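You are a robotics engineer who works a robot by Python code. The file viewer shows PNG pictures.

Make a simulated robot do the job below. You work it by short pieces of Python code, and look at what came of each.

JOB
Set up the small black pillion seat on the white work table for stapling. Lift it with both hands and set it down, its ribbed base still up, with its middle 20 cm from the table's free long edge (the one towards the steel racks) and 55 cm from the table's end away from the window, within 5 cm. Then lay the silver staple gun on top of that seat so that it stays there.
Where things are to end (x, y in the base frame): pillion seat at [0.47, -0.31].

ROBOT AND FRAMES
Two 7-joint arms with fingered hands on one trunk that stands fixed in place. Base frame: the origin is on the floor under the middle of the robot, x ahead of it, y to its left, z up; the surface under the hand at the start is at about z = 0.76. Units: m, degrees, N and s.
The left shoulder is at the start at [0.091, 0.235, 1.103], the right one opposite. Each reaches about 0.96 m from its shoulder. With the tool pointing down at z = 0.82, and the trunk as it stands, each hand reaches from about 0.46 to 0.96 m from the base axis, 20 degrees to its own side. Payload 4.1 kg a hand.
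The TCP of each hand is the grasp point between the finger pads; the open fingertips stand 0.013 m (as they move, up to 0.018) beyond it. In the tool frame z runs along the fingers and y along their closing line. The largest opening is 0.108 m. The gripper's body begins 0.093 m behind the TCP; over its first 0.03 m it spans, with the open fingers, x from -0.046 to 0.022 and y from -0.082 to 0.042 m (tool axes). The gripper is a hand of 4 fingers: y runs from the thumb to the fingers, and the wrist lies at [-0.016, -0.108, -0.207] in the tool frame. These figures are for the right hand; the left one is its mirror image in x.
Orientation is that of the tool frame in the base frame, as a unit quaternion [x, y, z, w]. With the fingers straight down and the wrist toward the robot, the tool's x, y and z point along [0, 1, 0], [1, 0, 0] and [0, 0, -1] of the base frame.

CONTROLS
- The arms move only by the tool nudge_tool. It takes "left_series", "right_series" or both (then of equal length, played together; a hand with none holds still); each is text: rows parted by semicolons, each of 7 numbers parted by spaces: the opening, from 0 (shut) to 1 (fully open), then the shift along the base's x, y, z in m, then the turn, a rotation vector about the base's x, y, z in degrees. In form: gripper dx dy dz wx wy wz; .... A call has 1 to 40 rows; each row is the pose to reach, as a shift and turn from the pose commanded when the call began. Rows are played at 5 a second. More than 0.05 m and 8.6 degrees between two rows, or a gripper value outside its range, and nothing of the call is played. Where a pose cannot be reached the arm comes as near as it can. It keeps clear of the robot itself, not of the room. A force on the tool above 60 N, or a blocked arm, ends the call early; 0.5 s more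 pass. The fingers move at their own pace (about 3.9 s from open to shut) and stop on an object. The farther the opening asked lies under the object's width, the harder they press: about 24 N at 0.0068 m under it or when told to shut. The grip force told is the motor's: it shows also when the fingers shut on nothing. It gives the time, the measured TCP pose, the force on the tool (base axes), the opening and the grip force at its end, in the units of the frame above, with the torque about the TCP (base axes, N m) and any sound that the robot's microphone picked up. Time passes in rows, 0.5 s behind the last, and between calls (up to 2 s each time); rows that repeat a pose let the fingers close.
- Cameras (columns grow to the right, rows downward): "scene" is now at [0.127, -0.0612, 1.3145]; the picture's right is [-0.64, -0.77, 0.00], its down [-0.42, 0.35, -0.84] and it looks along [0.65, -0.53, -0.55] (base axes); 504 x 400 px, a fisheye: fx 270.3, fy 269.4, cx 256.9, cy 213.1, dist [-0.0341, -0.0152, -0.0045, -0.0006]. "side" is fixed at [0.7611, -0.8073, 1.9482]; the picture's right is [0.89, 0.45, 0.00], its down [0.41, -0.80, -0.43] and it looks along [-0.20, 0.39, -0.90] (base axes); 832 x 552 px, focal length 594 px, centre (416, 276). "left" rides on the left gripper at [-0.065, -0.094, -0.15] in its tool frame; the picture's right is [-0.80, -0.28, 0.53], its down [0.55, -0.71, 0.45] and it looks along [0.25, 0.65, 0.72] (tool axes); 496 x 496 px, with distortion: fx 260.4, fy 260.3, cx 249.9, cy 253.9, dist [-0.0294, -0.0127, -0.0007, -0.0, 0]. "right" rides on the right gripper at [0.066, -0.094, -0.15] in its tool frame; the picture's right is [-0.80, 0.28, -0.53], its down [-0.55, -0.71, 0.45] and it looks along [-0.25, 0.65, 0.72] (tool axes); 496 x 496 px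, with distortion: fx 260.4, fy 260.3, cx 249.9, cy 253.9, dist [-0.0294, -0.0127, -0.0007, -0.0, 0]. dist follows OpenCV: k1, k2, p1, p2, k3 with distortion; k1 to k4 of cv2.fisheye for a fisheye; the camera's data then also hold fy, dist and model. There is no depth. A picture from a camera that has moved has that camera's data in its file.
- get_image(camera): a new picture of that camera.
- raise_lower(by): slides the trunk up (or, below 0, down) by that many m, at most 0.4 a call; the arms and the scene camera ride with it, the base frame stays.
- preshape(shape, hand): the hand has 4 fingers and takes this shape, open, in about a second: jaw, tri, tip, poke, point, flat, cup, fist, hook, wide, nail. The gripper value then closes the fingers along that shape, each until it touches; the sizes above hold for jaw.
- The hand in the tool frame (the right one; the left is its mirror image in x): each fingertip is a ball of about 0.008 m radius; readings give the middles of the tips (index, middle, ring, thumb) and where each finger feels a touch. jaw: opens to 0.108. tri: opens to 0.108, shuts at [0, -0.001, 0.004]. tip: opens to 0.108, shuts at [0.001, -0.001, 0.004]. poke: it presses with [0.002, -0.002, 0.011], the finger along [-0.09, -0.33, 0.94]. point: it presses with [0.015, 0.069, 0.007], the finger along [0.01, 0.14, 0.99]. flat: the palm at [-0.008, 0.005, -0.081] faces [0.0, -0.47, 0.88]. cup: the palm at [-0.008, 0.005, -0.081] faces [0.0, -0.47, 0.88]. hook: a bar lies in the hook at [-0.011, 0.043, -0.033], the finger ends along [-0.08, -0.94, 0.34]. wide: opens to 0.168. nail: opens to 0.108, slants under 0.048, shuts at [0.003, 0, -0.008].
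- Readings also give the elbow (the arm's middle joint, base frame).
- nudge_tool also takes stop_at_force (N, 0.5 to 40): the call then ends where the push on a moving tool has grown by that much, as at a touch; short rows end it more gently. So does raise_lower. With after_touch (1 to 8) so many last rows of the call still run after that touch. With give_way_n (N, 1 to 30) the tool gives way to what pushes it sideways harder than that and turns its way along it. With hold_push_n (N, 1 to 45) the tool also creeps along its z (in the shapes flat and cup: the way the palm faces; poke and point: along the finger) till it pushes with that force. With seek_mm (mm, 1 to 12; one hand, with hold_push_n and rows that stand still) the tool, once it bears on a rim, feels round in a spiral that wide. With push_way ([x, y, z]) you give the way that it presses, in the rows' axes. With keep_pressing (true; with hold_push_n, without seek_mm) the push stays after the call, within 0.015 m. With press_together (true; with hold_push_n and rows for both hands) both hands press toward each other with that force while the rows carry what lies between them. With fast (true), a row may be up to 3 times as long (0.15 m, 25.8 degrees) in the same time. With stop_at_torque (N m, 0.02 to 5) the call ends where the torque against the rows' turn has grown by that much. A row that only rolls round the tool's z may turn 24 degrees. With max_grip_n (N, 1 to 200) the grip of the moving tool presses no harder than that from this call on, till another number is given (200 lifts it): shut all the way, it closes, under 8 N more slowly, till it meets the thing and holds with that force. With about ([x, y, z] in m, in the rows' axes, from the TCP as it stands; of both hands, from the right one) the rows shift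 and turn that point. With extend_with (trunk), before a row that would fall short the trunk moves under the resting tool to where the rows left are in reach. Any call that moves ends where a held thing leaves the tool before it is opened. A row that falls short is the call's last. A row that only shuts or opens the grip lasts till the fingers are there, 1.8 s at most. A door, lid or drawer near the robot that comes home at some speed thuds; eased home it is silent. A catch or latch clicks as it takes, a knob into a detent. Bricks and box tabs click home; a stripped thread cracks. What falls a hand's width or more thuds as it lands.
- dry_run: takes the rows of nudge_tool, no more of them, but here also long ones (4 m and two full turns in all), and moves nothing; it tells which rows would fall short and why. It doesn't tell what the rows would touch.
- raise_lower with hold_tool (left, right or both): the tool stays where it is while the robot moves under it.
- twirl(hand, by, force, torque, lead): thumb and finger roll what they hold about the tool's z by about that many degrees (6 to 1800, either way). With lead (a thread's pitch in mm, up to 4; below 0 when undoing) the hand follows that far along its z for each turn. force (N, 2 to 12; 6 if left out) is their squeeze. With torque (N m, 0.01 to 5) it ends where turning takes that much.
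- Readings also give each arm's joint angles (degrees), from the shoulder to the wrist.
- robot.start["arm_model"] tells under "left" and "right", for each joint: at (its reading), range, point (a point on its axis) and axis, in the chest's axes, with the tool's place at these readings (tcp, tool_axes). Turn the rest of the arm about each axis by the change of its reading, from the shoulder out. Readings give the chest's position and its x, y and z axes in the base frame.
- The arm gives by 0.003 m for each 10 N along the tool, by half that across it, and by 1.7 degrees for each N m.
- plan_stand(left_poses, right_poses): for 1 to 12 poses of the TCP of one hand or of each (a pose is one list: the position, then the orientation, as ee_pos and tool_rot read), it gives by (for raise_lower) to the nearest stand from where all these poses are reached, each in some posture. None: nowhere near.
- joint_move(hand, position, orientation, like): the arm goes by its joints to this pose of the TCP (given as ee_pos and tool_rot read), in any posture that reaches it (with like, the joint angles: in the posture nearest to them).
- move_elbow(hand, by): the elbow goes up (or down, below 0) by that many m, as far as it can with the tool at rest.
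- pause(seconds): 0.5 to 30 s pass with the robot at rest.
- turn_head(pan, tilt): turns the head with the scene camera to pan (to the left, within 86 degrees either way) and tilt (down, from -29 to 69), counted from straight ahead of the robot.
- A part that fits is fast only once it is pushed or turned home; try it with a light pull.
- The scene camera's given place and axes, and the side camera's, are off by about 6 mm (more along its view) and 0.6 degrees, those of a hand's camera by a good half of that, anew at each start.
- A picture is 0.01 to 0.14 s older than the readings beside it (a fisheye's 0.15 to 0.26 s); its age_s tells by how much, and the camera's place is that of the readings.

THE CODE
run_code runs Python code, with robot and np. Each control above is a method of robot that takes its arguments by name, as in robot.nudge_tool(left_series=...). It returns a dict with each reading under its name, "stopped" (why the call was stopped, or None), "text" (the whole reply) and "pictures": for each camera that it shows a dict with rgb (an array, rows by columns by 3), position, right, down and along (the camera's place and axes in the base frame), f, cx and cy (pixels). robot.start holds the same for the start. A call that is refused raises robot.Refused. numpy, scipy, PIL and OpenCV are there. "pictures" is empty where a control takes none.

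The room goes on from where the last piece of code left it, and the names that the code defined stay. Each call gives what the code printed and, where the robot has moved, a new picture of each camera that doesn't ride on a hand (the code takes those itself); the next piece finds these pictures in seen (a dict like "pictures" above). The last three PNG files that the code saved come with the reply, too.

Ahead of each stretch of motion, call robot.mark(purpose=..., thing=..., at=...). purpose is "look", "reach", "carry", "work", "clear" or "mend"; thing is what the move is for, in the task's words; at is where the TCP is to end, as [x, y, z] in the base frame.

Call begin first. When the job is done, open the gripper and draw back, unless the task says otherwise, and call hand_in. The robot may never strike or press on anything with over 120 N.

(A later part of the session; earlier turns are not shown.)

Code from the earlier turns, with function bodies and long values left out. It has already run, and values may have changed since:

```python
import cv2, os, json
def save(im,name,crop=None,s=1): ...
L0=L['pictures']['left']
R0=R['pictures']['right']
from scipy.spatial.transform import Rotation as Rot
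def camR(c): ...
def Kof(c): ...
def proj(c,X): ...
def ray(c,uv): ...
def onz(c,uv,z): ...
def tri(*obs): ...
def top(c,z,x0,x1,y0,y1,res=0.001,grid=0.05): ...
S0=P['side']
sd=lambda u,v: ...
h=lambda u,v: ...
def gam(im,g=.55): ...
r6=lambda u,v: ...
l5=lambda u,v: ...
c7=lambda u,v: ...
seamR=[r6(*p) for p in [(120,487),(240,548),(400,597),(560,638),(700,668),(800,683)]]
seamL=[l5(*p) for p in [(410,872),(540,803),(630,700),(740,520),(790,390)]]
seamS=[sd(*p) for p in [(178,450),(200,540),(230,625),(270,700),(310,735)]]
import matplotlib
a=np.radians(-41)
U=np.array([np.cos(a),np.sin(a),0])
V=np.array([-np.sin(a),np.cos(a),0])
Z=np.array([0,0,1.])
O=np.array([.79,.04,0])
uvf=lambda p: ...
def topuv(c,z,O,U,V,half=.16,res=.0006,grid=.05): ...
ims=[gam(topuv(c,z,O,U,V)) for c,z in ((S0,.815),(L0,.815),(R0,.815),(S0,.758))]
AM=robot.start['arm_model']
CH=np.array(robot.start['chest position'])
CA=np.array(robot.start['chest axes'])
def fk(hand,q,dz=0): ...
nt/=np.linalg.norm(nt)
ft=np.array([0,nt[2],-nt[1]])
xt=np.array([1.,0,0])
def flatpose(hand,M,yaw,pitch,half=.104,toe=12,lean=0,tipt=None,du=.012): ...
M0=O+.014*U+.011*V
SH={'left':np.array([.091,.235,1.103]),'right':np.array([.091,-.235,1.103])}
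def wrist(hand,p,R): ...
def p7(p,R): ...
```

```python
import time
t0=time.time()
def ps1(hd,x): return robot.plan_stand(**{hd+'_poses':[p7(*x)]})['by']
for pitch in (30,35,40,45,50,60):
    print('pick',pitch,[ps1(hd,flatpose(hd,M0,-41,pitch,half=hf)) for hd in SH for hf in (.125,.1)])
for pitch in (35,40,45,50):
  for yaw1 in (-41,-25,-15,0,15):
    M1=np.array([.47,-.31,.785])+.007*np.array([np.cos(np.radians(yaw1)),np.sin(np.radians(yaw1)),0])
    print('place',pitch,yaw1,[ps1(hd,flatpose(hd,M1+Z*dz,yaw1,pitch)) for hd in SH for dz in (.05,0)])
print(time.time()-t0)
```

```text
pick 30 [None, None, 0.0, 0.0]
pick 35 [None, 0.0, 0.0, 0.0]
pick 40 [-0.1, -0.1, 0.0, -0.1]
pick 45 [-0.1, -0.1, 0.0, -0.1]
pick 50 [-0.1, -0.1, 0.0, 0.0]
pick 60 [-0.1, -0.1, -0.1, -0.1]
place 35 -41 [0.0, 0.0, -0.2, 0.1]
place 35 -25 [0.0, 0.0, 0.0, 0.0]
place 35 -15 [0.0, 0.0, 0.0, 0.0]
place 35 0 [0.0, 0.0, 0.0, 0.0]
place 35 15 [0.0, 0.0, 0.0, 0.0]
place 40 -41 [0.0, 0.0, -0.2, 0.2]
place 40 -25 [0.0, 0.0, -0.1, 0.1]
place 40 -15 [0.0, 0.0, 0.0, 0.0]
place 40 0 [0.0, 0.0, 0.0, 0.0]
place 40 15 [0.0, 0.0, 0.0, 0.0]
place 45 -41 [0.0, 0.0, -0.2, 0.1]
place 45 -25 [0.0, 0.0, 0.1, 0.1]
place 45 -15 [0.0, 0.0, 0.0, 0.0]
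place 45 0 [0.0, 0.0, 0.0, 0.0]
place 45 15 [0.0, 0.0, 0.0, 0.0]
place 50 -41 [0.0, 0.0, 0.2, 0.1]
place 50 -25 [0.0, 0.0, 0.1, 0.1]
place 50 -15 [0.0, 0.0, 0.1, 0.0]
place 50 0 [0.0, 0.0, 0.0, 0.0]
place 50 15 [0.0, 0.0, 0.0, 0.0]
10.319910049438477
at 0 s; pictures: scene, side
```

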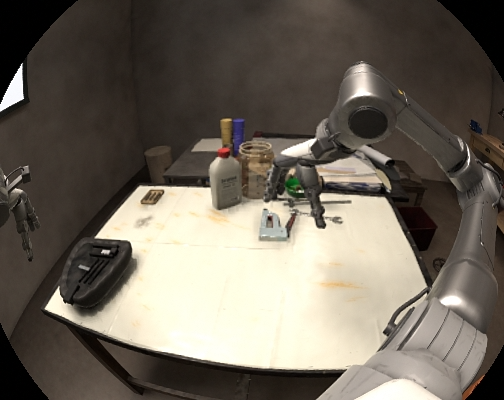

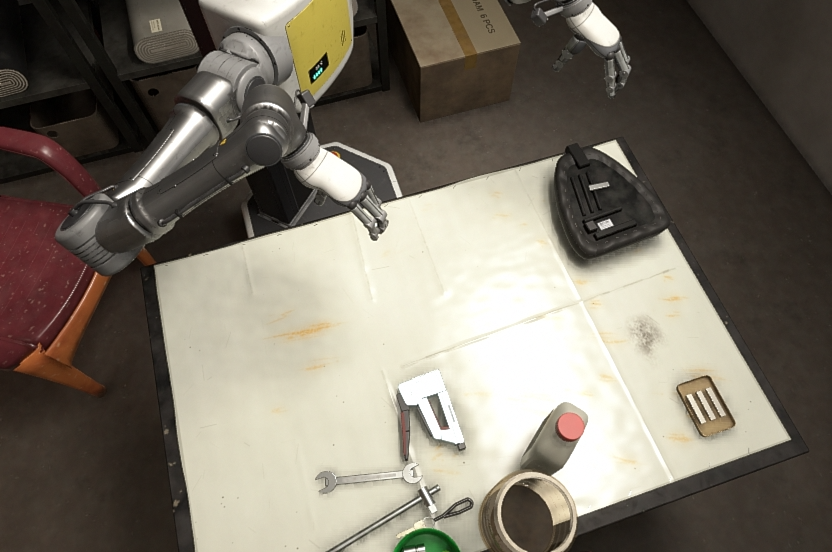

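```python
from scipy.spatial.transform import Slerp
last=robot.start
def cur(hd,r=None):
    r=r or last
    return np.array(r[hd+'_ee_pos'],float),Rot.from_quat(r[hd+'_tool_rot']).as_matrix()
def rows(base,poses,g):
    if np.isscalar(g): g=[g]*len(poses)
    return '; '.join('%.3f %.4f %.4f %.4f %.2f %.2f %.2f'%(gg,*(p-base[0]),*Rot.from_matrix(R@base[1].T).as_rotvec(degrees=True)) for (p,R),gg in zip(poses,g))
def lerp(a,b,s):
    return a[0]+(b[0]-a[0])*s,Rot.from_rotvec(Rot.from_matrix(b[1]@a[1].T).as_rotvec()*s).as_matrix()@a[1]
def Mend(yaw1): return np.array([.47,-.31,.785])+.010*np.array([np.cos(np.radians(yaw1)),np.sin(np.radians(yaw1)),0])
for pitch,yaw1 in ((40,-15),(45,-15),(50,-12)):
    kw={}
    for hd in SH:
        pre=flatpose(hd,M0+Z*.08-U*.05,-41,pitch,half=.13)
        ps=[lerp(cur(hd),pre,s) for s in (.25,.5,.75,1)]+[flatpose(hd,M0,-41,pitch,half=.122),flatpose(hd,M0,-41,pitch,half=.098),flatpose(hd,M0+Z*.04,-41,pitch,half=.098),
            flatpose(hd,(M0+Mend(yaw1))/2+Z*.04,(yaw1-41)/2,pitch,half=.098),flatpose(hd,Mend(yaw1)+Z*.04,yaw1,pitch,half=.098),flatpose(hd,Mend(yaw1),yaw1,pitch,half=.098),flatpose(hd,Mend(yaw1),yaw1,pitch,half=.13)]
        kw[hd+'_series']=rows(cur(hd),ps,1)
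    r=robot.dry_run(**kw);print(pitch,yaw1,r['text'])
```

```text
40 -15 every row is in reach
left fingertips at the last pose, as now bent (base frame): [[0.515, -0.225, 0.824], [0.5, -0.225, 0.812], [0.486, -0.22, 0.801], [0.43, -0.277, 0.897]]
right fingertips at the last pose, as now bent (base frame): [[0.466, -0.404, 0.825], [0.454, -0.398, 0.812], [0.439, -0.395, 0.802], [0.419, -0.317, 0.898]]
45 -15 right hand would fall short: row 9 (row 9: joint 4 at its end (1 is at the shoulder); short by 0.098 m and 6.0 degrees; another posture of the arm reaches the last pose; with extend_with the robot looks for a place from which the rows are in reach)
left fingertips at the last pose, as now bent (base frame): [[0.511, -0.225, 0.824], [0.498, -0.225, 0.81], [0.485, -0.22, 0.798], [0.421, -0.276, 0.889]]
right fingertips at the last pose, as now bent (base frame): [[0.463, -0.403, 0.824], [0.452, -0.397, 0.81], [0.437, -0.394, 0.798], [0.41, -0.313, 0.889]]
50 -12 right hand would fall short: row 9, 10 (row 9: joint 4 at its end (1 is at the shoulder); short by 0.139 m and 9.0 degrees; another posture of the arm reaches the last pose; with extend_with the robot looks for a place from which the rows are in reach)
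left fingertips at the last pose, as now bent (base frame): [[0.504, -0.223, 0.822], [0.492, -0.223, 0.808], [0.479, -0.219, 0.795], [0.41, -0.279, 0.88]]
right fingertips at the last pose, as now bent (base frame): [[0.465, -0.401, 0.823], [0.454, -0.397, 0.808], [0.441, -0.395, 0.795], [0.403, -0.312, 0.88]]
at 0 s; pictures: scene, side
```

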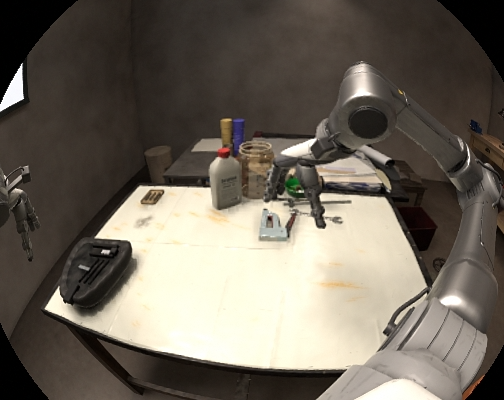

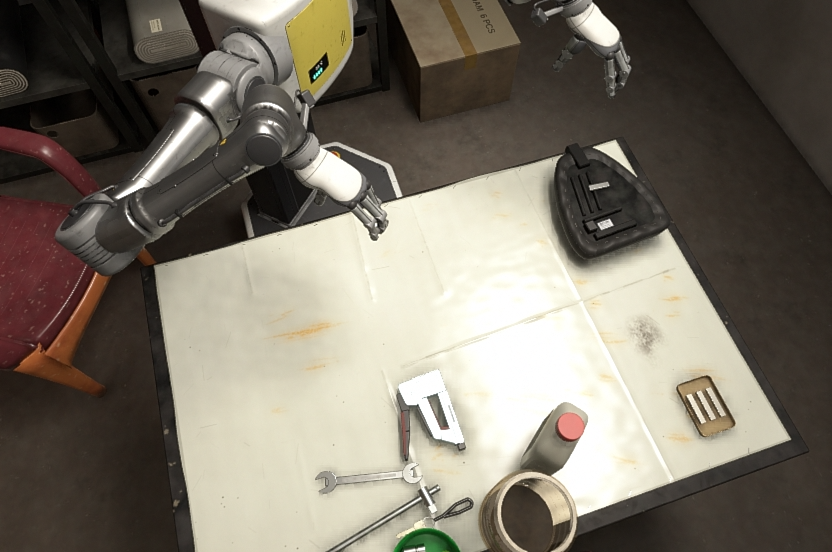

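```python
pre={hd:flatpose(hd,M0,-41,39,half=.122) for hd in SH}
robot.mark(purpose='reach',thing='pillion seat',at=[float(x) for x in pre['right'][0]])
r=robot.preshape(shape='flat',hand='left');last=robot.preshape(shape='flat',hand='right');print(last['text'])
for hd in SH:
    T=np.array(last[hd+'_fingertips']);pal=np.array([0,.005,-.081]);print(hd,(T-pal)@np.column_stack([xt,ft,nt]))
save(np.hstack([robot.get_image(camera=hd)['pictures'][hd]['rgb'] for hd in SH]),'h.png')
```

```text
clock: 1.8
left_ee_pos: [0.6633, 0.1217, 1.044]
left_tool_rot: [0.706, 0.708, 0.0, -0.002]
left_force: [1.2, 1.4, 0.6]
left_torque: [0.0, 0.01, 0.02]
left_grip_width: 0.0
left_gripper_force: 0.1
left_shape: flat
left_fingertips: [[-0.013, 0.104, -0.0255], [0.011, 0.115, -0.0214], [0.0351, 0.1025, -0.0222], [-0.0144, 0.0531, -0.0293]]
left_joint angles: [74.9, 46.1, -44.7, 114.1, 57.7, -103.7, 70.2]
left_elbow: [0.4324, 0.4163, 1.0888]
right_ee_pos: [0.4017, -0.3629, 1.049]
right_tool_rot: [0.707, 0.708, 0.0, -0.001]
right_force: [0.1, -1.1, -0.6]
right_torque: [0.0, 0.01, 0.0]
right_grip_width: 0.0
right_gripper_force: 0.1
right_shape: flat
right_fingertips: [[0.0121, 0.0986, -0.0193], [-0.0112, 0.1097, -0.0164], [-0.035, 0.1041, -0.0245], [0.0131, 0.0486, -0.0246]]
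right_joint angles: [3.6, 93.6, 32.9, 128.2, -88.6, 87.8, -139.0]
right_elbow: [0.102, -0.6203, 1.1328]
trunk travel left (down, up): [-0.594, 0.346]
chest position: [0.0025, -0.0014, 1.0872]
chest axes: [[1.0, 0.0, -0.0034], [0.0, 1.0, 0.0012], [0.0034, -0.0012, 1.0]]
head pan, tilt: [-39.4, 33.0]
left [[-0.013   0.1135  0.0023]
 [ 0.011   0.1251  0.0007]
 [ 0.0351  0.1137  0.0059]
 [-0.0144  0.0668  0.0229]]
right [[ 0.0121  0.1116  0.0103]
 [-0.0112  0.1228  0.0077]
 [-0.035   0.114   0.0032]
 [ 0.0131  0.065   0.0292]]
at 2 s; pictures: scene, side, h.png
```

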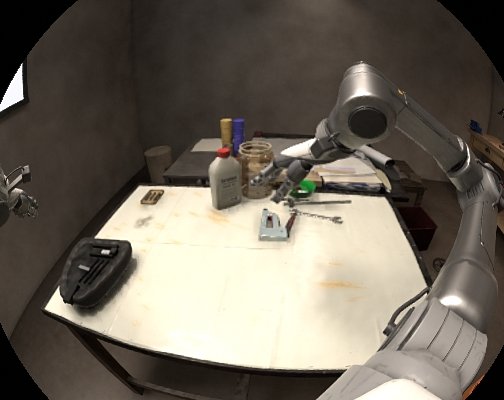

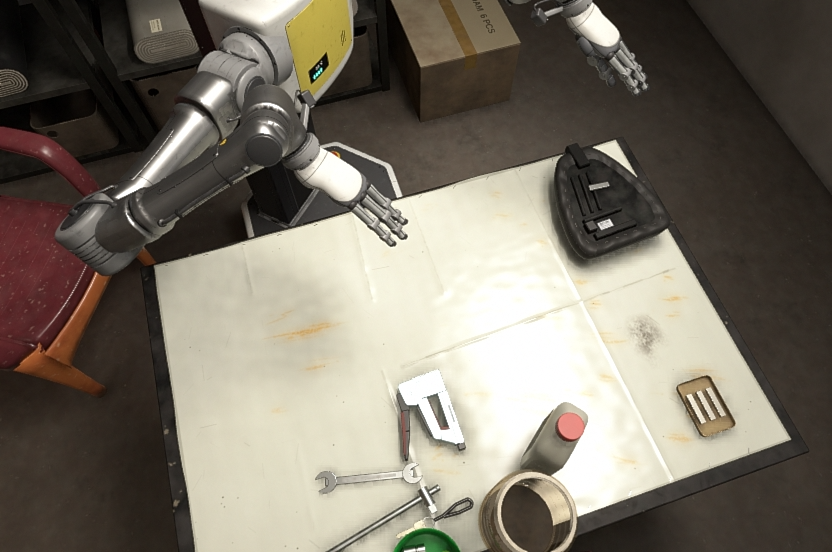

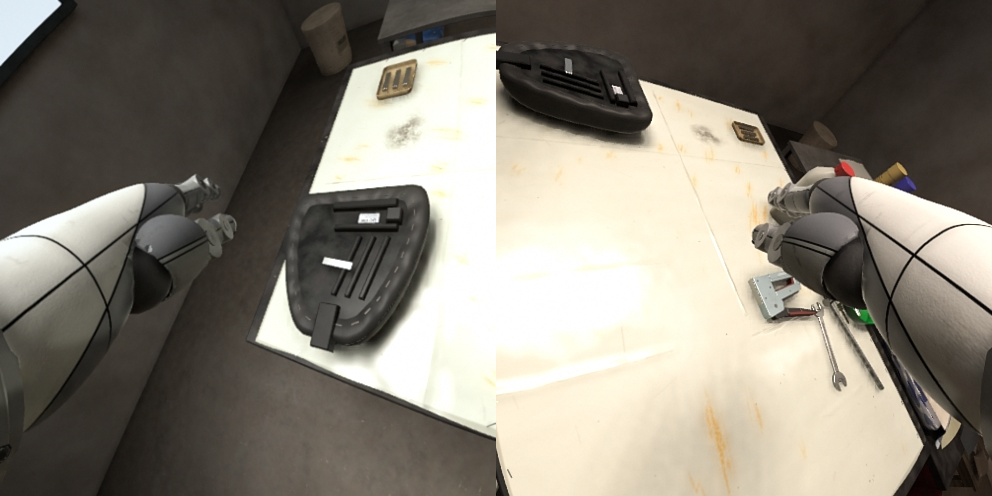

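```python
R1=robot.get_image(camera='right')['pictures']['right'];S1=seen['side'];C1=seen['scene']
def FP(hd,M,yaw,half,pitch):
    s=1 if hd=='right' else -1
    return flatpose(hd,M,yaw,pitch,half=half,toe=12,lean=6,tipt=np.array([-.011*s,.115,-.0214]),du=.008)
for pitch,yaw1,sh in ((37,-15,0),(39,-15,0),(41,-15,0),(39,-15,.015),(40,-12,.015),(40,-5,.02),(42,0,.02)):
    kw={}
    for hd in SH:
        F=lambda M,y,hf:FP(hd,M,y,hf,pitch)
        ME=Mend(yaw1)-np.array([sh,0,0])
        pre=F(M0+Z*.07-U*.02,-41,.128)
        ps=[lerp(cur(hd),pre,s) for s in (.25,.5,.75,1)]+[F(M0,-41,.122),F(M0,-41,.098),F(M0+Z*.04,-41,.098),
            F((M0+ME)/2+Z*.05,(yaw1-41)/2,.098),F(ME+Z*.04,yaw1,.098),F(ME,yaw1,.098),F(ME,yaw1,.13),F(ME+Z*.07,yaw1,.14)]
        kw[hd+'_series']=rows(cur(hd),ps,1)
        print(hd,[round(float(np.linalg.norm(wrist(hd,*x)-SH[hd])),3) for x in ps])
    r=robot.dry_run(**kw);print(pitch,yaw1,sh,[l for l in r['text'].split('\n') if 'fingertips' not in l])
save(gam(R1['rgb'],.8),'r.png',crop=(235,245,355,345),s=8)
```

```text
left [0.551, 0.601, 0.647, 0.688, 0.704, 0.687, 0.682, 0.49, 0.439, 0.447, 0.428, 0.411]
right [0.29, 0.32, 0.398, 0.522, 0.543, 0.565, 0.559, 0.329, 0.255, 0.268, 0.284, 0.273]
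37 -15 0 ['every row is in reach']
left [0.549, 0.597, 0.641, 0.681, 0.698, 0.681, 0.676, 0.483, 0.436, 0.444, 0.425, 0.407]
right [0.288, 0.316, 0.396, 0.522, 0.544, 0.566, 0.56, 0.326, 0.249, 0.263, 0.28, 0.267]
39 -15 0 ['right hand would fall short: row 9 (row 9: joint 4 at its end (1 is at the shoulder); short by 0.022 m and 1.0 degrees; another posture of the arm reaches the last pose; with extend_with the robot looks for a place from which the rows are in reach)']
left [0.547, 0.593, 0.636, 0.675, 0.693, 0.676, 0.67, 0.477, 0.433, 0.442, 0.422, 0.403]
right [0.285, 0.312, 0.394, 0.523, 0.545, 0.567, 0.56, 0.323, 0.244, 0.259, 0.276, 0.261]
41 -15 0 ['every row is in reach']
left [0.549, 0.597, 0.641, 0.681, 0.698, 0.681, 0.676, 0.476, 0.428, 0.436, 0.416, 0.397]
right [0.288, 0.316, 0.396, 0.522, 0.544, 0.566, 0.56, 0.318, 0.24, 0.254, 0.271, 0.258]
39 -15 0.015 ['every row is in reach']
left [0.548, 0.595, 0.639, 0.678, 0.695, 0.678, 0.673, 0.468, 0.428, 0.436, 0.414, 0.394]
right [0.287, 0.314, 0.395, 0.523, 0.544, 0.566, 0.56, 0.317, 0.248, 0.263, 0.282, 0.269]
40 -12 0.015 ['every row is in reach']
left [0.548, 0.595, 0.639, 0.678, 0.695, 0.678, 0.673, 0.456, 0.432, 0.441, 0.414, 0.393]
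right [0.287, 0.314, 0.395, 0.523, 0.544, 0.566, 0.56, 0.316, 0.273, 0.286, 0.308, 0.298]
40 -5 0.02 ["left hand would fall short: row 9, 10 (row 9: the arm would meet the robot's body; short by 0.012 m and 1.0 degrees; another posture of the arm reaches the last pose; with extend_with the robot looks for a place from which the rows are in reach)"]
left [0.546, 0.591, 0.634, 0.672, 0.69, 0.673, 0.667, 0.443, 0.441, 0.449, 0.421, 0.398]
right [0.284, 0.31, 0.392, 0.523, 0.545, 0.568, 0.561, 0.314, 0.288, 0.302, 0.326, 0.316]
42 0 0.02 ["left hand would fall short: row 9, 10, 11, 12 (row 9: the arm would meet the robot's body; short by 0.033 m and 3.0 degrees; another posture of the arm reaches the last pose; with extend_with the robot looks for a place from which the rows are in reach)"]
at 2 s; pictures: scene, side, r.png
```

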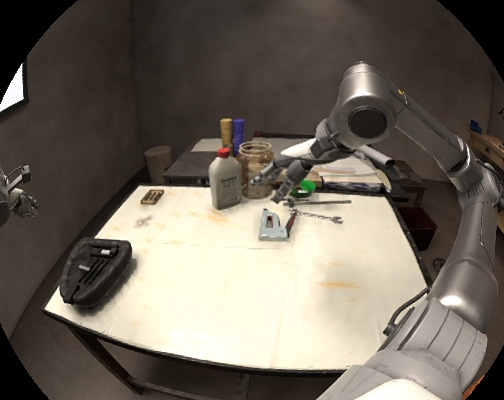

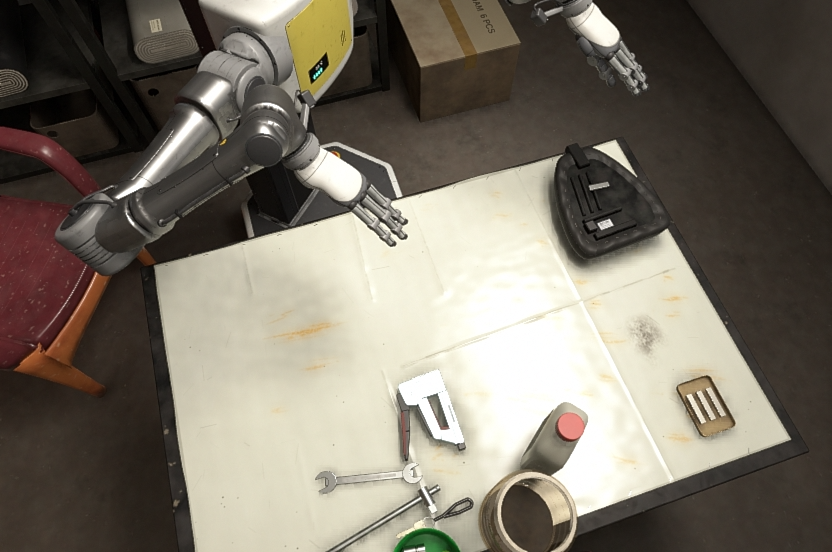

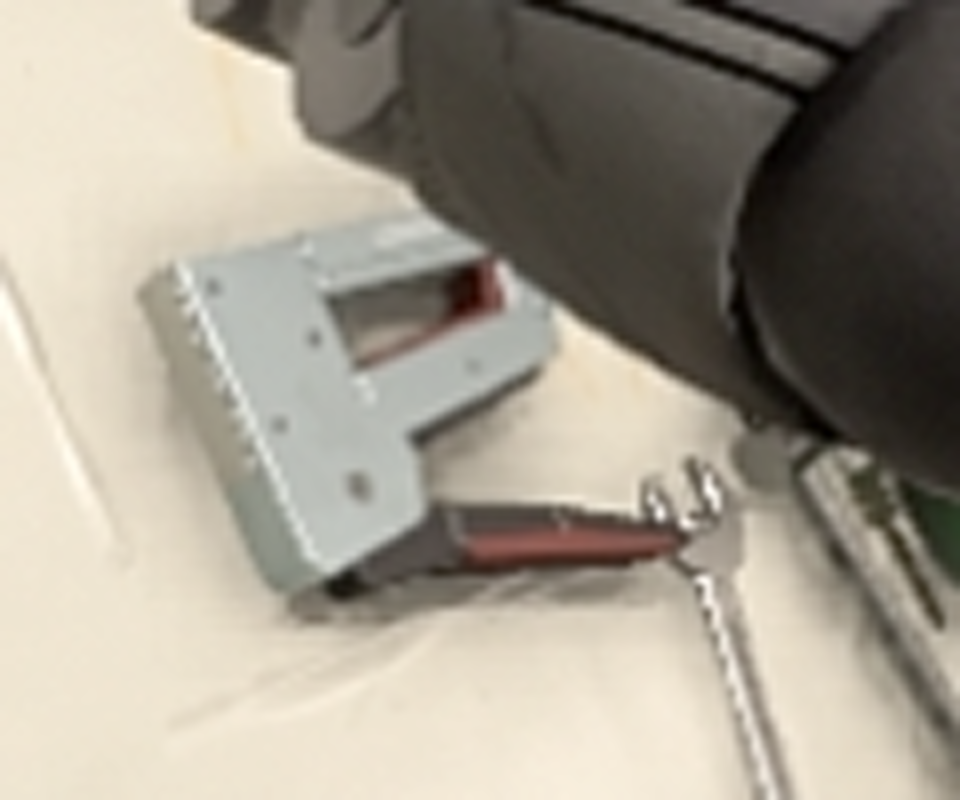

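```python
def short(r):
    return [l[:150] for l in r['text'].split('\n') if 'fingertips' not in l]
for pitch in (33,35,37):
  for yaw1,sh in ((-20,0),(-15,0),(-10,0),(-5,0),(-15,.02),(-20,.02)):
    kw={}
    for hd in SH:
        F=lambda M,y,hf:FP(hd,M,y,hf,pitch)
        ME=Mend(yaw1)-np.array([sh,0,0])
        pre=F(M0+Z*.07-U*.02,-41,.128)
        ps=[lerp(cur(hd),pre,s) for s in (.25,.5,.75,1)]+[F(M0,-41,.122),F(M0,-41,.094),F(M0+Z*.04,-41,.094),
            F((M0+ME)/2+Z*.05,(yaw1-41)/2,.094),F(ME+Z*.04,yaw1,.094),F(ME,yaw1,.094),F(ME,yaw1,.13),F(ME+Z*.07,yaw1,.14)]
        kw[hd+'_series']=rows(cur(hd),ps,1)
    r=robot.dry_run(**kw);print(pitch,yaw1,sh,short(r))
```

```text
33 -20 0 ['every row is in reach']
33 -15 0 ['every row is in reach']
33 -10 0 ['every row is in reach']
33 -5 0 ["left hand would fall short: row 9, 10 (row 9: the arm would meet the robot's body; short by 0.008 m and 1.0 degrees; another posture of the arm reache"]
33 -15 0.02 ['every row is in reach']
33 -20 0.02 ['every row is in reach']
35 -20 0 ['every row is in reach']
35 -15 0 ['every row is in reach']
35 -10 0 ['every row is in reach']
35 -5 0 ["left hand would fall short: row 9, 10 (row 9: the arm would meet the robot's body; short by 0.006 m and 0.0 degrees; another posture of the arm reache"]
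35 -15 0.02 ['every row is in reach']
35 -20 0.02 ['every row is in reach']
37 -20 0 ['right hand would fall short: row 9 (row 9: joint 4 at its end (1 is at the shoulder); short by 0.022 m and 1.0 degrees; another posture of the arm rea']
37 -15 0 ['every row is in reach']
37 -10 0 ['every row is in reach']
37 -5 0 ["left hand would fall short: row 9, 10 (row 9: the arm would meet the robot's body; short by 0.006 m and 0.0 degrees; another posture of the arm reache"]
37 -15 0.02 ['right hand would fall short: row 9, 10, 11, 12 (row 9: joint 4 at its end (1 is at the shoulder); short by 0.039 m and 2.0 degrees; another posture of']
37 -20 0.02 ['right hand would fall short: row 9, 10 (row 9: joint 4 at its end (1 is at the shoulder); short by 0.112 m and 5.0 degrees; another posture of the arm']
at 2 s; pictures: scene, side
```

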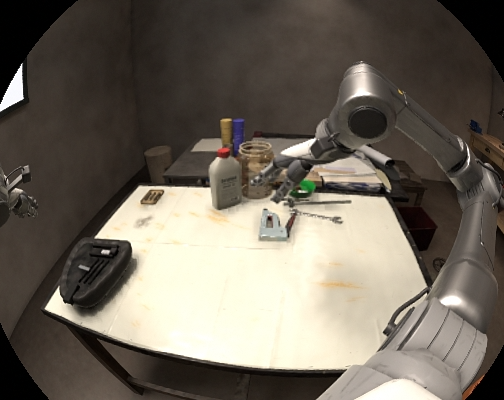

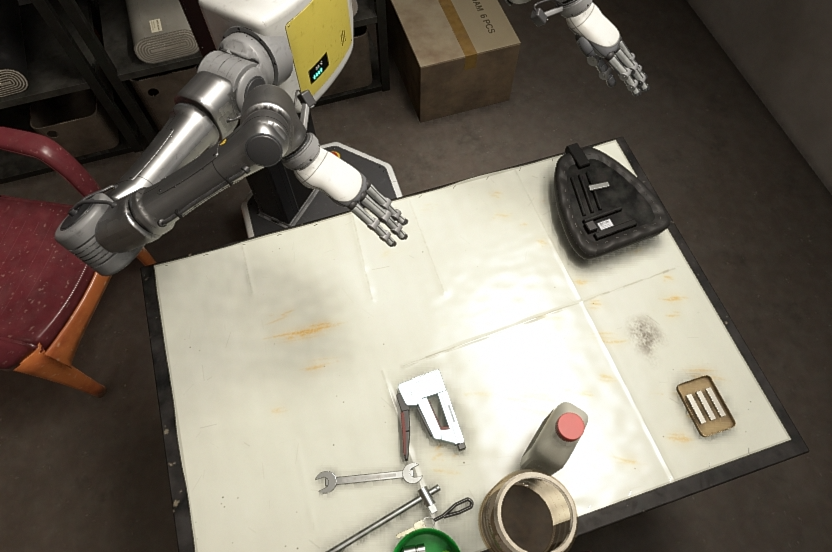

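```python
PITCH=35
F=lambda hd,M,y,hf:FP(hd,M,y,hf,PITCH)
def ease(n,a=.25):
    t=np.arange(1,n+1)/n;v=1/(1-a)
    return np.where(t<a,v*t*t/(2*a),np.where(t>1-a,1-v*(1-t)**2/(2*a),v*(t-a/2)))
def tips(hd,pose=None,r=None):
    r=r or last;p,R=pose or cur(hd,r)
    return p+np.array(r[hd+'_fingertips'])@R.T
def steps(base,ps):
    a=[base]+ps
    return max(np.linalg.norm(y[0]-x[0]) for x,y in zip(a,a[1:])),max(np.degrees(Rot.from_matrix(y[1]@x[1].T).magnitude()) for x,y in zip(a,a[1:]))
kw={};CMD={}
for hd in SH:
    pre=F(hd,M0+Z*.055-U*.015,-41,.124)
    ps=[lerp(cur(hd),pre,s) for s in ease(26)]
    print(hd,steps(cur(hd),ps));print(np.array([tips(hd,x)[2] for x in ps[::3]]))
    kw[hd+'_series']=rows(cur(hd),ps,1);CMD[hd]=pre
d=robot.dry_run(**kw);print(d['text'])
if 'every row is in reach' in d['text']:
    robot.mark(purpose='reach',thing='pillion seat',at=[float(x) for x in CMD['right'][0]])
    last=robot.nudge_tool(**kw);print(last['text'])
    for hd in SH: print(hd,CMD[hd][0],cur(hd)[0],Rot.from_matrix(cur(hd)[1]@CMD[hd][1].T).as_rotvec(degrees=True),'\n',tips(hd))
    H={hd:robot.get_image(camera=hd)['pictures'][hd] for hd in SH}
    save(gam(np.hstack([H[hd]['rgb'] for hd in SH]),.7),'h.png',s=1.5)
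```

```text
left (np.float64(0.009988883593648502), np.float64(4.217205804180329))
[[0.7664 0.1573 1.0651]
 [0.775  0.1615 1.0516]
 [0.7923 0.1691 1.0211]
 [0.8102 0.1747 0.984 ]
 [0.8255 0.1763 0.9467]
 [0.8386 0.1738 0.9103]
 [0.85   0.1671 0.8757]
 [0.8588 0.1586 0.8485]
 [0.8627 0.1538 0.8368]]
right (np.float64(0.026783326660595245), np.float64(6.9112492962385845))
[[ 0.5069 -0.3972  1.0727]
 [ 0.5221 -0.3875  1.0631]
 [ 0.5509 -0.3632  1.0381]
 [ 0.5791 -0.3259  1.0023]
 [ 0.6036 -0.2768  0.9621]
 [ 0.628  -0.2149  0.9202]
 [ 0.6559 -0.1405  0.8798]
 [ 0.6842 -0.0699  0.8491]
 [ 0.6991 -0.0356  0.8364]]
every row is in reach
left fingertips at the last pose, as now bent (base frame): [[0.899, 0.142, 0.865], [0.887, 0.147, 0.841], [0.862, 0.155, 0.837], [0.868, 0.14, 0.906]]
right fingertips at the last pose, as now bent (base frame): [[0.724, -0.06, 0.866], [0.717, -0.05, 0.843], [0.699, -0.032, 0.836], [0.719, -0.031, 0.906]]
clock: 8.5
left_ee_pos: [0.8175, 0.111, 0.9291]
left_tool_rot: [0.336, 0.732, -0.579, 0.125]
left_force: [0.4, -0.1, 0.8]
left_torque: [0.0, 0.01, -0.04]
left_grip_width: 0.0
left_gripper_force: 0.0
left_shape: flat
left_fingertips: [[-0.013, 0.104, -0.0255], [0.011, 0.115, -0.0214], [0.0352, 0.1026, -0.0218], [-0.0144, 0.0531, -0.0293]]
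left_joint angles: [65.4, 31.3, -25.3, 59.2, 84.3, -80.0, 80.9]
left_elbow: [0.4426, 0.3518, 0.9977]
right_ee_pos: [0.7374, 0.0177, 0.9287]
right_tool_rot: [0.771, -0.229, 0.474, -0.359]
right_force: [-0.3, 0.6, 0.1]
right_torque: [0.01, 0.01, 0.03]
right_grip_width: 0.1037
right_gripper_force: 0.0
right_shape: flat
right_fingertips: [[0.0116, 0.1038, -0.0271], [-0.011, 0.1151, -0.0215], [-0.0346, 0.102, -0.0222], [0.0135, 0.0531, -0.03]]
right_joint angles: [77.6, 28.2, -59.4, 90.7, -144.2, 93.4, 25.6]
right_elbow: [0.4685, -0.2968, 1.0564]
left joints allow a turn about the tool's z of: [80.0, -20.0]
right joints allow a turn about the tool's z of: [190.0, -120.0]
trunk travel left (down, up): [-0.594, 0.346]
chest position: [0.0061, 0.0004, 1.0863]
chest axes: [[1.0, 0.0, -0.0053], [0.0, 1.0, -0.0006], [0.0053, 0.0006, 1.0]]
head pan, tilt: [-39.4, 33.0]
left [0.8196 0.1106 0.9283] [0.8175 0.111  0.9291] [ 0.3261 -0.2972  0.05  ] 
 [[0.8987 0.141  0.8647]
 [0.887  0.1467 0.8413]
 [0.8612 0.1541 0.8371]
 [0.8681 0.1388 0.9055]]
right [0.7387 0.0174 0.9283] [0.7374 0.0177 0.9287] [ 0.2267  0.1878 -0.0786] 
 [[ 0.717  -0.0656  0.8633]
 [ 0.7118 -0.0553  0.8401]
 [ 0.7008 -0.0308  0.837 ]
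 [ 0.7159 -0.0356  0.9042]]
at 8 s; pictures: scene, side, h.png
```

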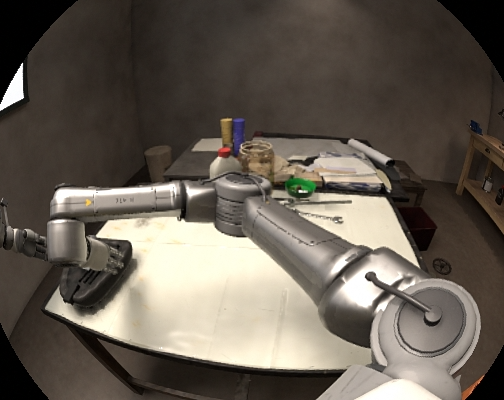

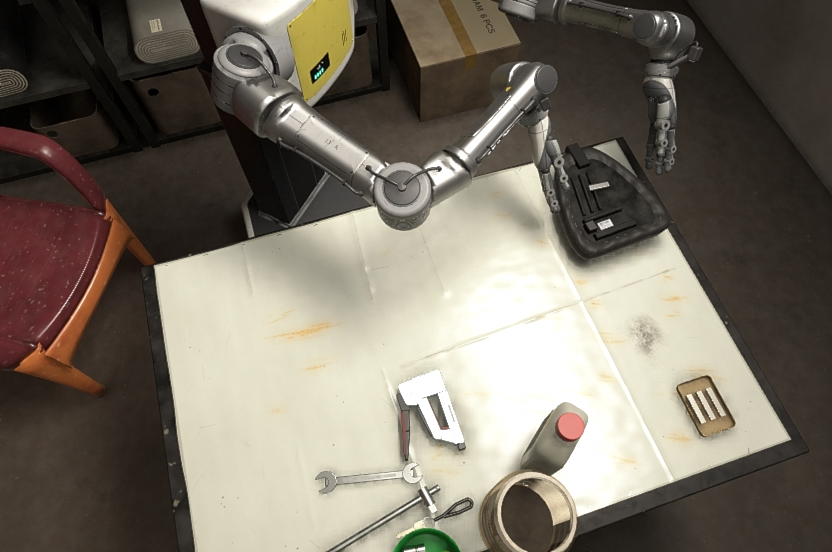

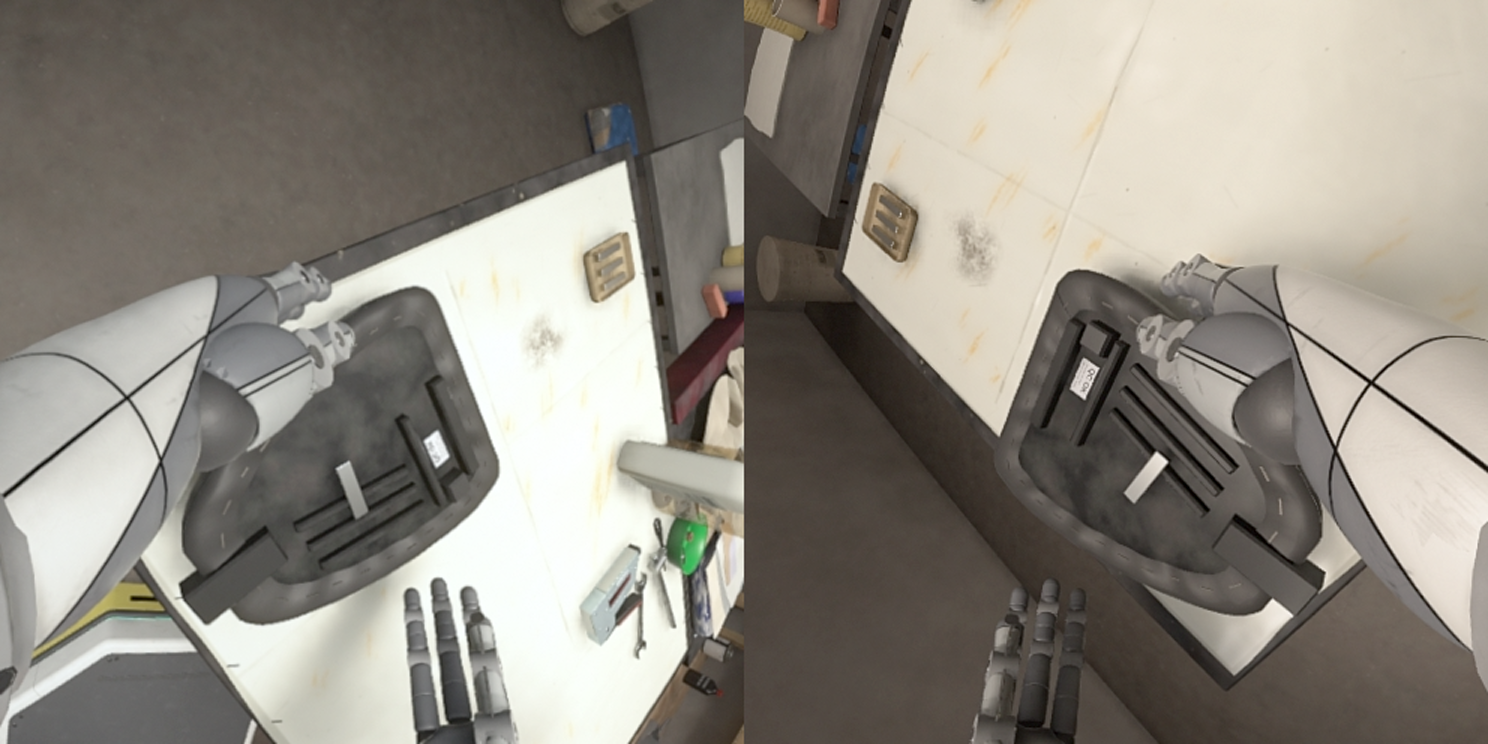

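```python
H1=H
ims=[]
for hd in SH:
    im=gam(topuv(H[hd],.816,M0,U,V,res=.0005))
    for h2 in SH:
        for t in tips(h2)[:3]:
            cv2.circle(im,(int((.16-(t-M0)@V)/.0005),int((.16-(t-M0)@U)/.0005)),16,(255,255,0),1)
    ims.append(im)
save(np.hstack(ims),'t.png')
hl=lambda u,v:((u+.5)/1.5-.5,(v+.5)/1.5-.5);hr=lambda u,v:((u+.5)/1.5-.5-496,(v+.5)/1.5-.5)
print('label',tri((H['left'],hl(436,449)),(H['right'],hr(1086,379))))
print('metal',tri((H['left'],hl(352,490)),(H['right'],hr(1146,477))))
print('tip proj',proj(H['left'],tips('right'))*1.5,(proj(H['right'],tips('left'))+[496,0])*1.5)
```

```text
label (array([ 0.8272, -0.0249,  0.8165]), [[0.4, -0.2], [0.4, 0.2]])
metal (array([0.7807, 0.0564, 0.8298]), [[0.5, -0.3], [0.5, 0.3]])
tip proj [[468.6186 597.1157]
 [440.0794 588.3775]
 [413.3037 598.5359]
 [480.6966 629.7821]] [[1024.0301  592.9652]
 [1053.9279  586.1156]
 [1081.7334  595.4198]
 [1012.767   627.006 ]]
at 8 s; pictures: t.png
```

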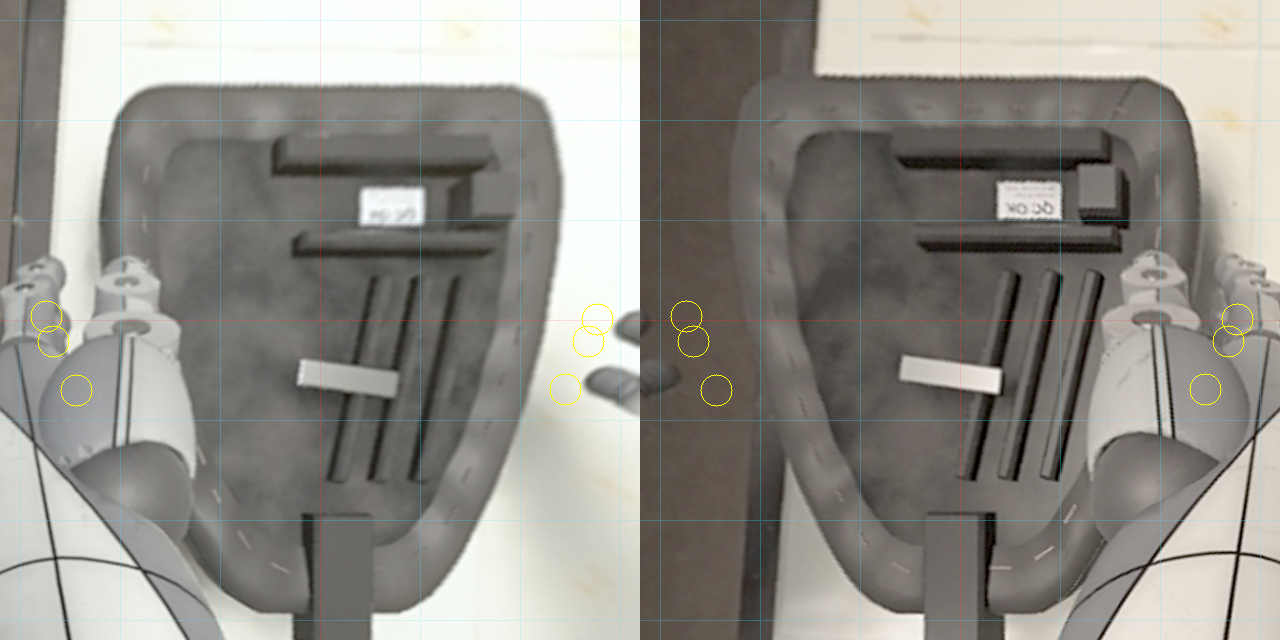

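```python
M0=M0-.003*V+.003*U
def spline(way,n):
    # way: list of poses; Bezier through control poses
    out=[]
    for s in ease(n):
        w=list(way)
        while len(w)>1: w=[lerp(a,b,s) for a,b in zip(w,w[1:])]
        out.append(w[0])
    return out
kw={};NEW={}
for hd in SH:
    ps=spline([CMD[hd],F(hd,M0+Z*.008-U*.004,-41,.122),F(hd,M0,-41,.111)],7)
    kw[hd+'_series']=rows(CMD[hd],ps,1);NEW[hd]=ps[-1]
d=robot.dry_run(**kw);print(short(d))
def rep(r):
    print('stopped',r['stopped'],'t',r['clock'])
    for l in r['text'].split('\n'):
        if not any(k in l for k in('chest axes','head pan','trunk travel','clock','_shape','joints allow')): print(l)
if 'every row is in reach' in d['text']:
    robot.mark(purpose='reach',thing='pillion seat',at=[float(x) for x in NEW['right'][0]])
    last=robot.nudge_tool(**kw);CMD=NEW;rep(last)
    for hd in SH: print(hd,CMD[hd][0],cur(hd)[0],'\n',(tips(hd)-M0)@np.column_stack([U,V,Z]))
    if last['stopped'] is None and max(np.linalg.norm(last[hd+'_force']) for hd in SH)<8:
        still='; '.join(['1 0 0 0 0 0 0']*8)
        last=robot.nudge_tool(left_series=still,right_series=still,hold_push_n=14,press_together=True,about=[float(x) for x in M0-cur('right')[0]])
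        rep(last)
        for hd in SH: print(hd,CMD[hd][0],cur(hd)[0],'\n',(tips(hd)-M0)@np.column_stack([U,V,Z]))
    H={hd:robot.get_image(camera=hd)['pictures'][hd] for hd in SH}
    save(gam(np.hstack([H[hd]['rgb'] for hd in SH]),.7),'h.png',s=1.5)
```

```text
['every row is in reach']
stopped None t 10.3
left_ee_pos: [0.822, 0.0887, 0.8736]
left_tool_rot: [0.334, 0.732, -0.581, 0.126]
left_force: [0.0, 0.4, -0.3]
left_torque: [-0.01, 0.02, 0.01]
left_grip_width: 0.0
left_gripper_force: 0.0
left_fingertips: [[-0.013, 0.104, -0.0255], [0.011, 0.115, -0.0214], [0.0352, 0.1026, -0.0218], [-0.0144, 0.0531, -0.0293]]
left_joint angles: [63.1, 27.4, -26.4, 55.9, 82.1, -75.8, 78.0]
left_elbow: [0.4427, 0.331, 0.9745]
right_ee_pos: [0.7577, 0.0144, 0.8735]
right_tool_rot: [0.771, -0.229, 0.475, -0.358]
right_force: [0.0, 0.2, 0.1]
right_torque: [0.03, -0.01, -0.02]
right_grip_width: 0.1037
right_gripper_force: 0.0
right_fingertips: [[0.0116, 0.1038, -0.0271], [-0.011, 0.1151, -0.0215], [-0.0346, 0.102, -0.0222], [0.0135, 0.0531, -0.03]]
right_joint angles: [74.1, 26.6, -62.0, 85.9, -147.9, 87.2, 25.5]
right_elbow: [0.4641, -0.2953, 1.0273]
chest position: [0.0062, 0.0003, 1.0863]
left [0.8227 0.0867 0.8733] [0.822  0.0887 0.8736] 
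 [[ 0.0166  0.1255  0.0239]
 [ 0.0041  0.1219  0.0005]
 [-0.0203  0.1106 -0.0037]
 [-0.005   0.1039  0.0648]]
right [0.7588 0.0132 0.8733] [0.7577 0.0144 0.8735] 
 [[ 0.0147 -0.1249  0.0232]
 [ 0.004  -0.1205  0.    ]
 [-0.0203 -0.1092 -0.0031]
 [-0.0059 -0.1029  0.0641]]
stopped None t 12.4
left_ee_pos: [0.8088, 0.0734, 0.8732]
left_tool_rot: [0.335, 0.736, -0.574, 0.132]
left_force: [6.2, 6.3, -1.0]
left_mean force: [2.45, 2.45, 0.23]
left_torque: [0.38, -0.35, 0.26]
left_grip_width: 0.0
left_gripper_force: 0.0
left_fingertips: [[-0.0144, 0.1074, -0.0306], [0.0121, 0.1166, -0.0217], [0.0342, 0.1056, -0.0265], [-0.0144, 0.0531, -0.0293]]
left_touch: [[-0.0138, 0.1041, -0.0254], [0.01, 0.1122, -0.0167], [0.0354, 0.1024, -0.0208], -]
left_joint angles: [60.1, 28.0, -27.0, 64.2, 79.4, -74.7, 83.8]
left_elbow: [0.4289, 0.3419, 0.959]
right_ee_pos: [0.7705, 0.0301, 0.8729]
right_tool_rot: [0.775, -0.232, 0.473, -0.349]
right_force: [-5.3, -6.7, 0.8]
right_mean force: [-3.46, -3.12, 0.23]
right_torque: [-0.46, 0.43, -0.38]
right_grip_width: 0.0001
right_gripper_force: 0.0
right_fingertips: [[0.0134, 0.1064, -0.0298], [-0.0116, 0.1173, -0.0255], [-0.0369, 0.1092, -0.0311], [0.0135, 0.0531, -0.03]]
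right_touch: [[0.0148, 0.1055, -0.026], [-0.0114, 0.114, -0.0205], -, -]
right_joint angles: [75.6, 23.4, -62.0, 79.9, -147.7, 86.6, 23.8]
right_elbow: [0.4638, -0.2709, 1.0266]
chest position: [0.0063, 0.0006, 1.0862]
left [0.8227 0.0867 0.8733] [0.8088 0.0734 0.8732] 
 [[ 0.0162  0.1131  0.0247]
 [ 0.0033  0.1044 -0.0003]
 [-0.0207  0.0977 -0.0033]
 [-0.0054  0.0842  0.0654]]
right [0.7588 0.0132 0.8733] [0.7705 0.0301 0.8729] 
 [[ 0.0144 -0.1102  0.0238]
 [ 0.0011 -0.1065 -0.    ]
 [-0.0247 -0.1012 -0.0066]
 [-0.0071 -0.0833  0.0645]]
at 12 s; pictures: scene, side, h.png
```

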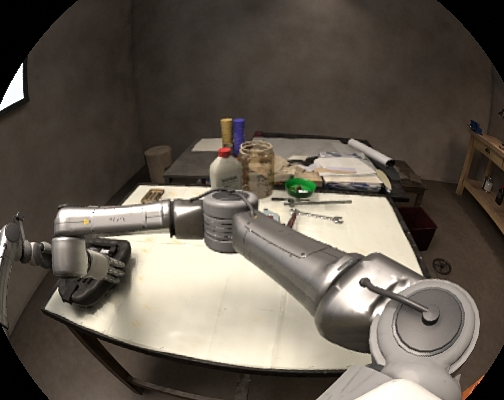

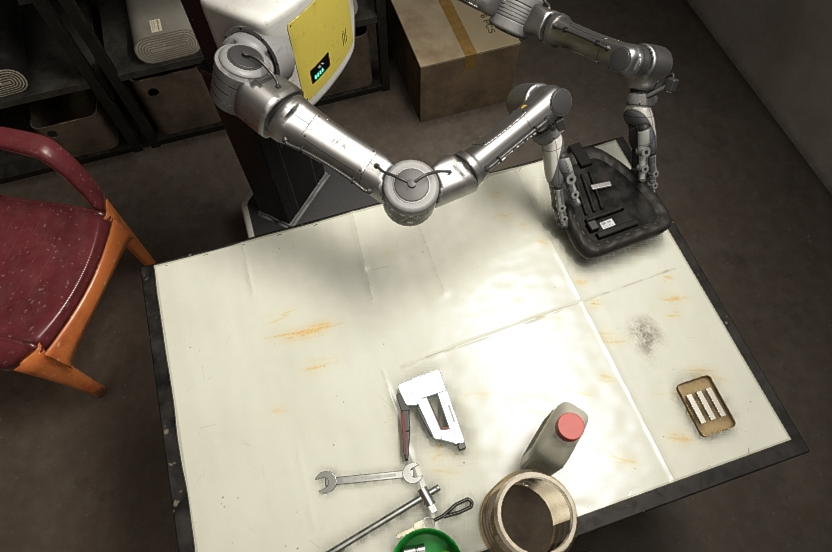

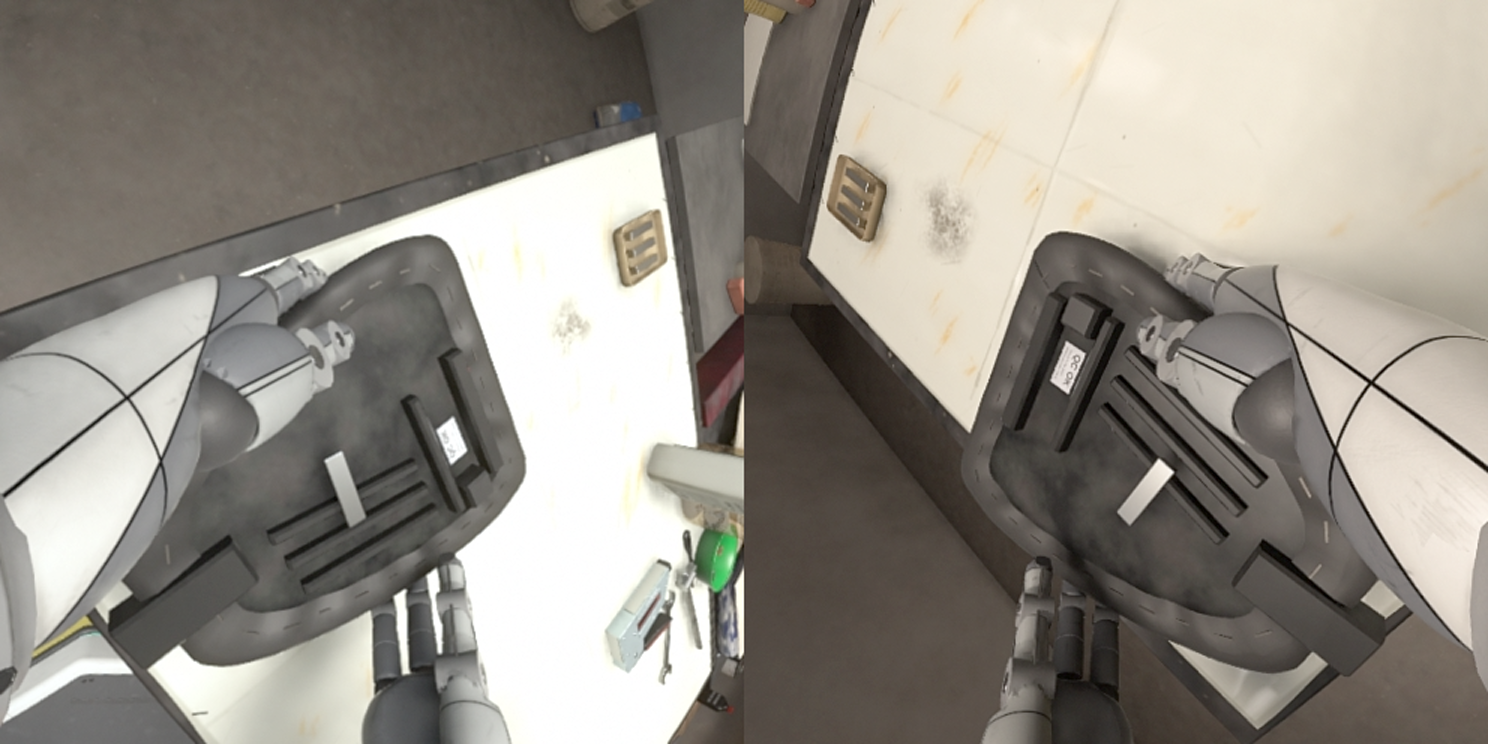

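```python
GR={hd:cur(hd) for hd in SH};H2=H
zs=[0,0,0,.003,.008,.015,.022,.028,.032]
ser='; '.join('1 0 0 %.4f 0 0 0'%z for z in zs)
robot.mark(purpose='carry',thing='pillion seat',at=[float(x) for x in F('right',Mend(-15),-15,.088)[0]])
last=robot.nudge_tool(left_series=ser,right_series=ser,hold_push_n=14,press_together=True,about=[float(x) for x in M0-cur('right')[0]])
rep(last)
for hd in SH: print(hd,cur(hd)[0],'\n',(tips(hd)-M0)@np.column_stack([U,V,Z]))
H={hd:robot.get_image(camera=hd)['pictures'][hd] for hd in SH}
save(gam(np.hstack([H[hd]['rgb'] for hd in SH]),.7),'h.png',s=1.5)
```

```text
stopped None t 14.8
left_ee_pos: [0.8108, 0.0759, 0.9057]
left_tool_rot: [0.331, 0.741, -0.568, 0.136]
left_force: [10.1, 12.1, -2.3]
left_torque: [0.69, -0.56, 0.58]
left_grip_width: 0.0
left_gripper_force: 0.0
left_fingertips: [[-0.0134, 0.1038, -0.028], [0.0109, 0.1138, -0.0203], [0.0348, 0.1053, -0.0262], [-0.0144, 0.0531, -0.0293]]
left_touch: [[-0.0131, 0.1021, -0.0239], [0.0094, 0.1101, -0.0144], -, -]
left_joint angles: [61.6, 29.3, -26.5, 66.6, 78.9, -76.5, 87.2]
left_elbow: [0.4337, 0.3451, 0.9689]
right_ee_pos: [0.7706, 0.0293, 0.9022]
right_tool_rot: [0.778, -0.235, 0.47, -0.343]
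right_force: [-11.2, -12.1, -3.9]
right_torque: [-0.64, 0.65, -0.53]
right_grip_width: 0.0001
right_gripper_force: 0.0
right_fingertips: [[0.0131, 0.1034, -0.0273], [-0.011, 0.1144, -0.0198], [-0.0346, 0.1053, -0.0248], [0.0135, 0.0531, -0.03]]
right_touch: [[0.0127, 0.1025, -0.0227], [-0.0118, 0.1107, -0.0162], [-0.0335, 0.1022, -0.0212], -]
right_joint angles: [78.1, 24.1, -60.8, 80.4, -145.1, 89.3, 22.7]
right_elbow: [0.4688, -0.2704, 1.0458]
chest position: [0.0071, 0.0012, 1.0869]
left [0.8108 0.0759 0.9057] 
 [[ 0.0135  0.1133  0.0593]
 [ 0.0022  0.1066  0.0353]
 [-0.0227  0.1013  0.0297]
 [-0.0065  0.088   0.0984]]
right [0.7706 0.0293 0.9022] 
 [[ 0.0139 -0.1082  0.0554]
 [ 0.0028 -0.1023  0.0309]
 [-0.0218 -0.0963  0.0259]
 [-0.007  -0.0842  0.0945]]
at 15 s; pictures: scene, side, h.png
```

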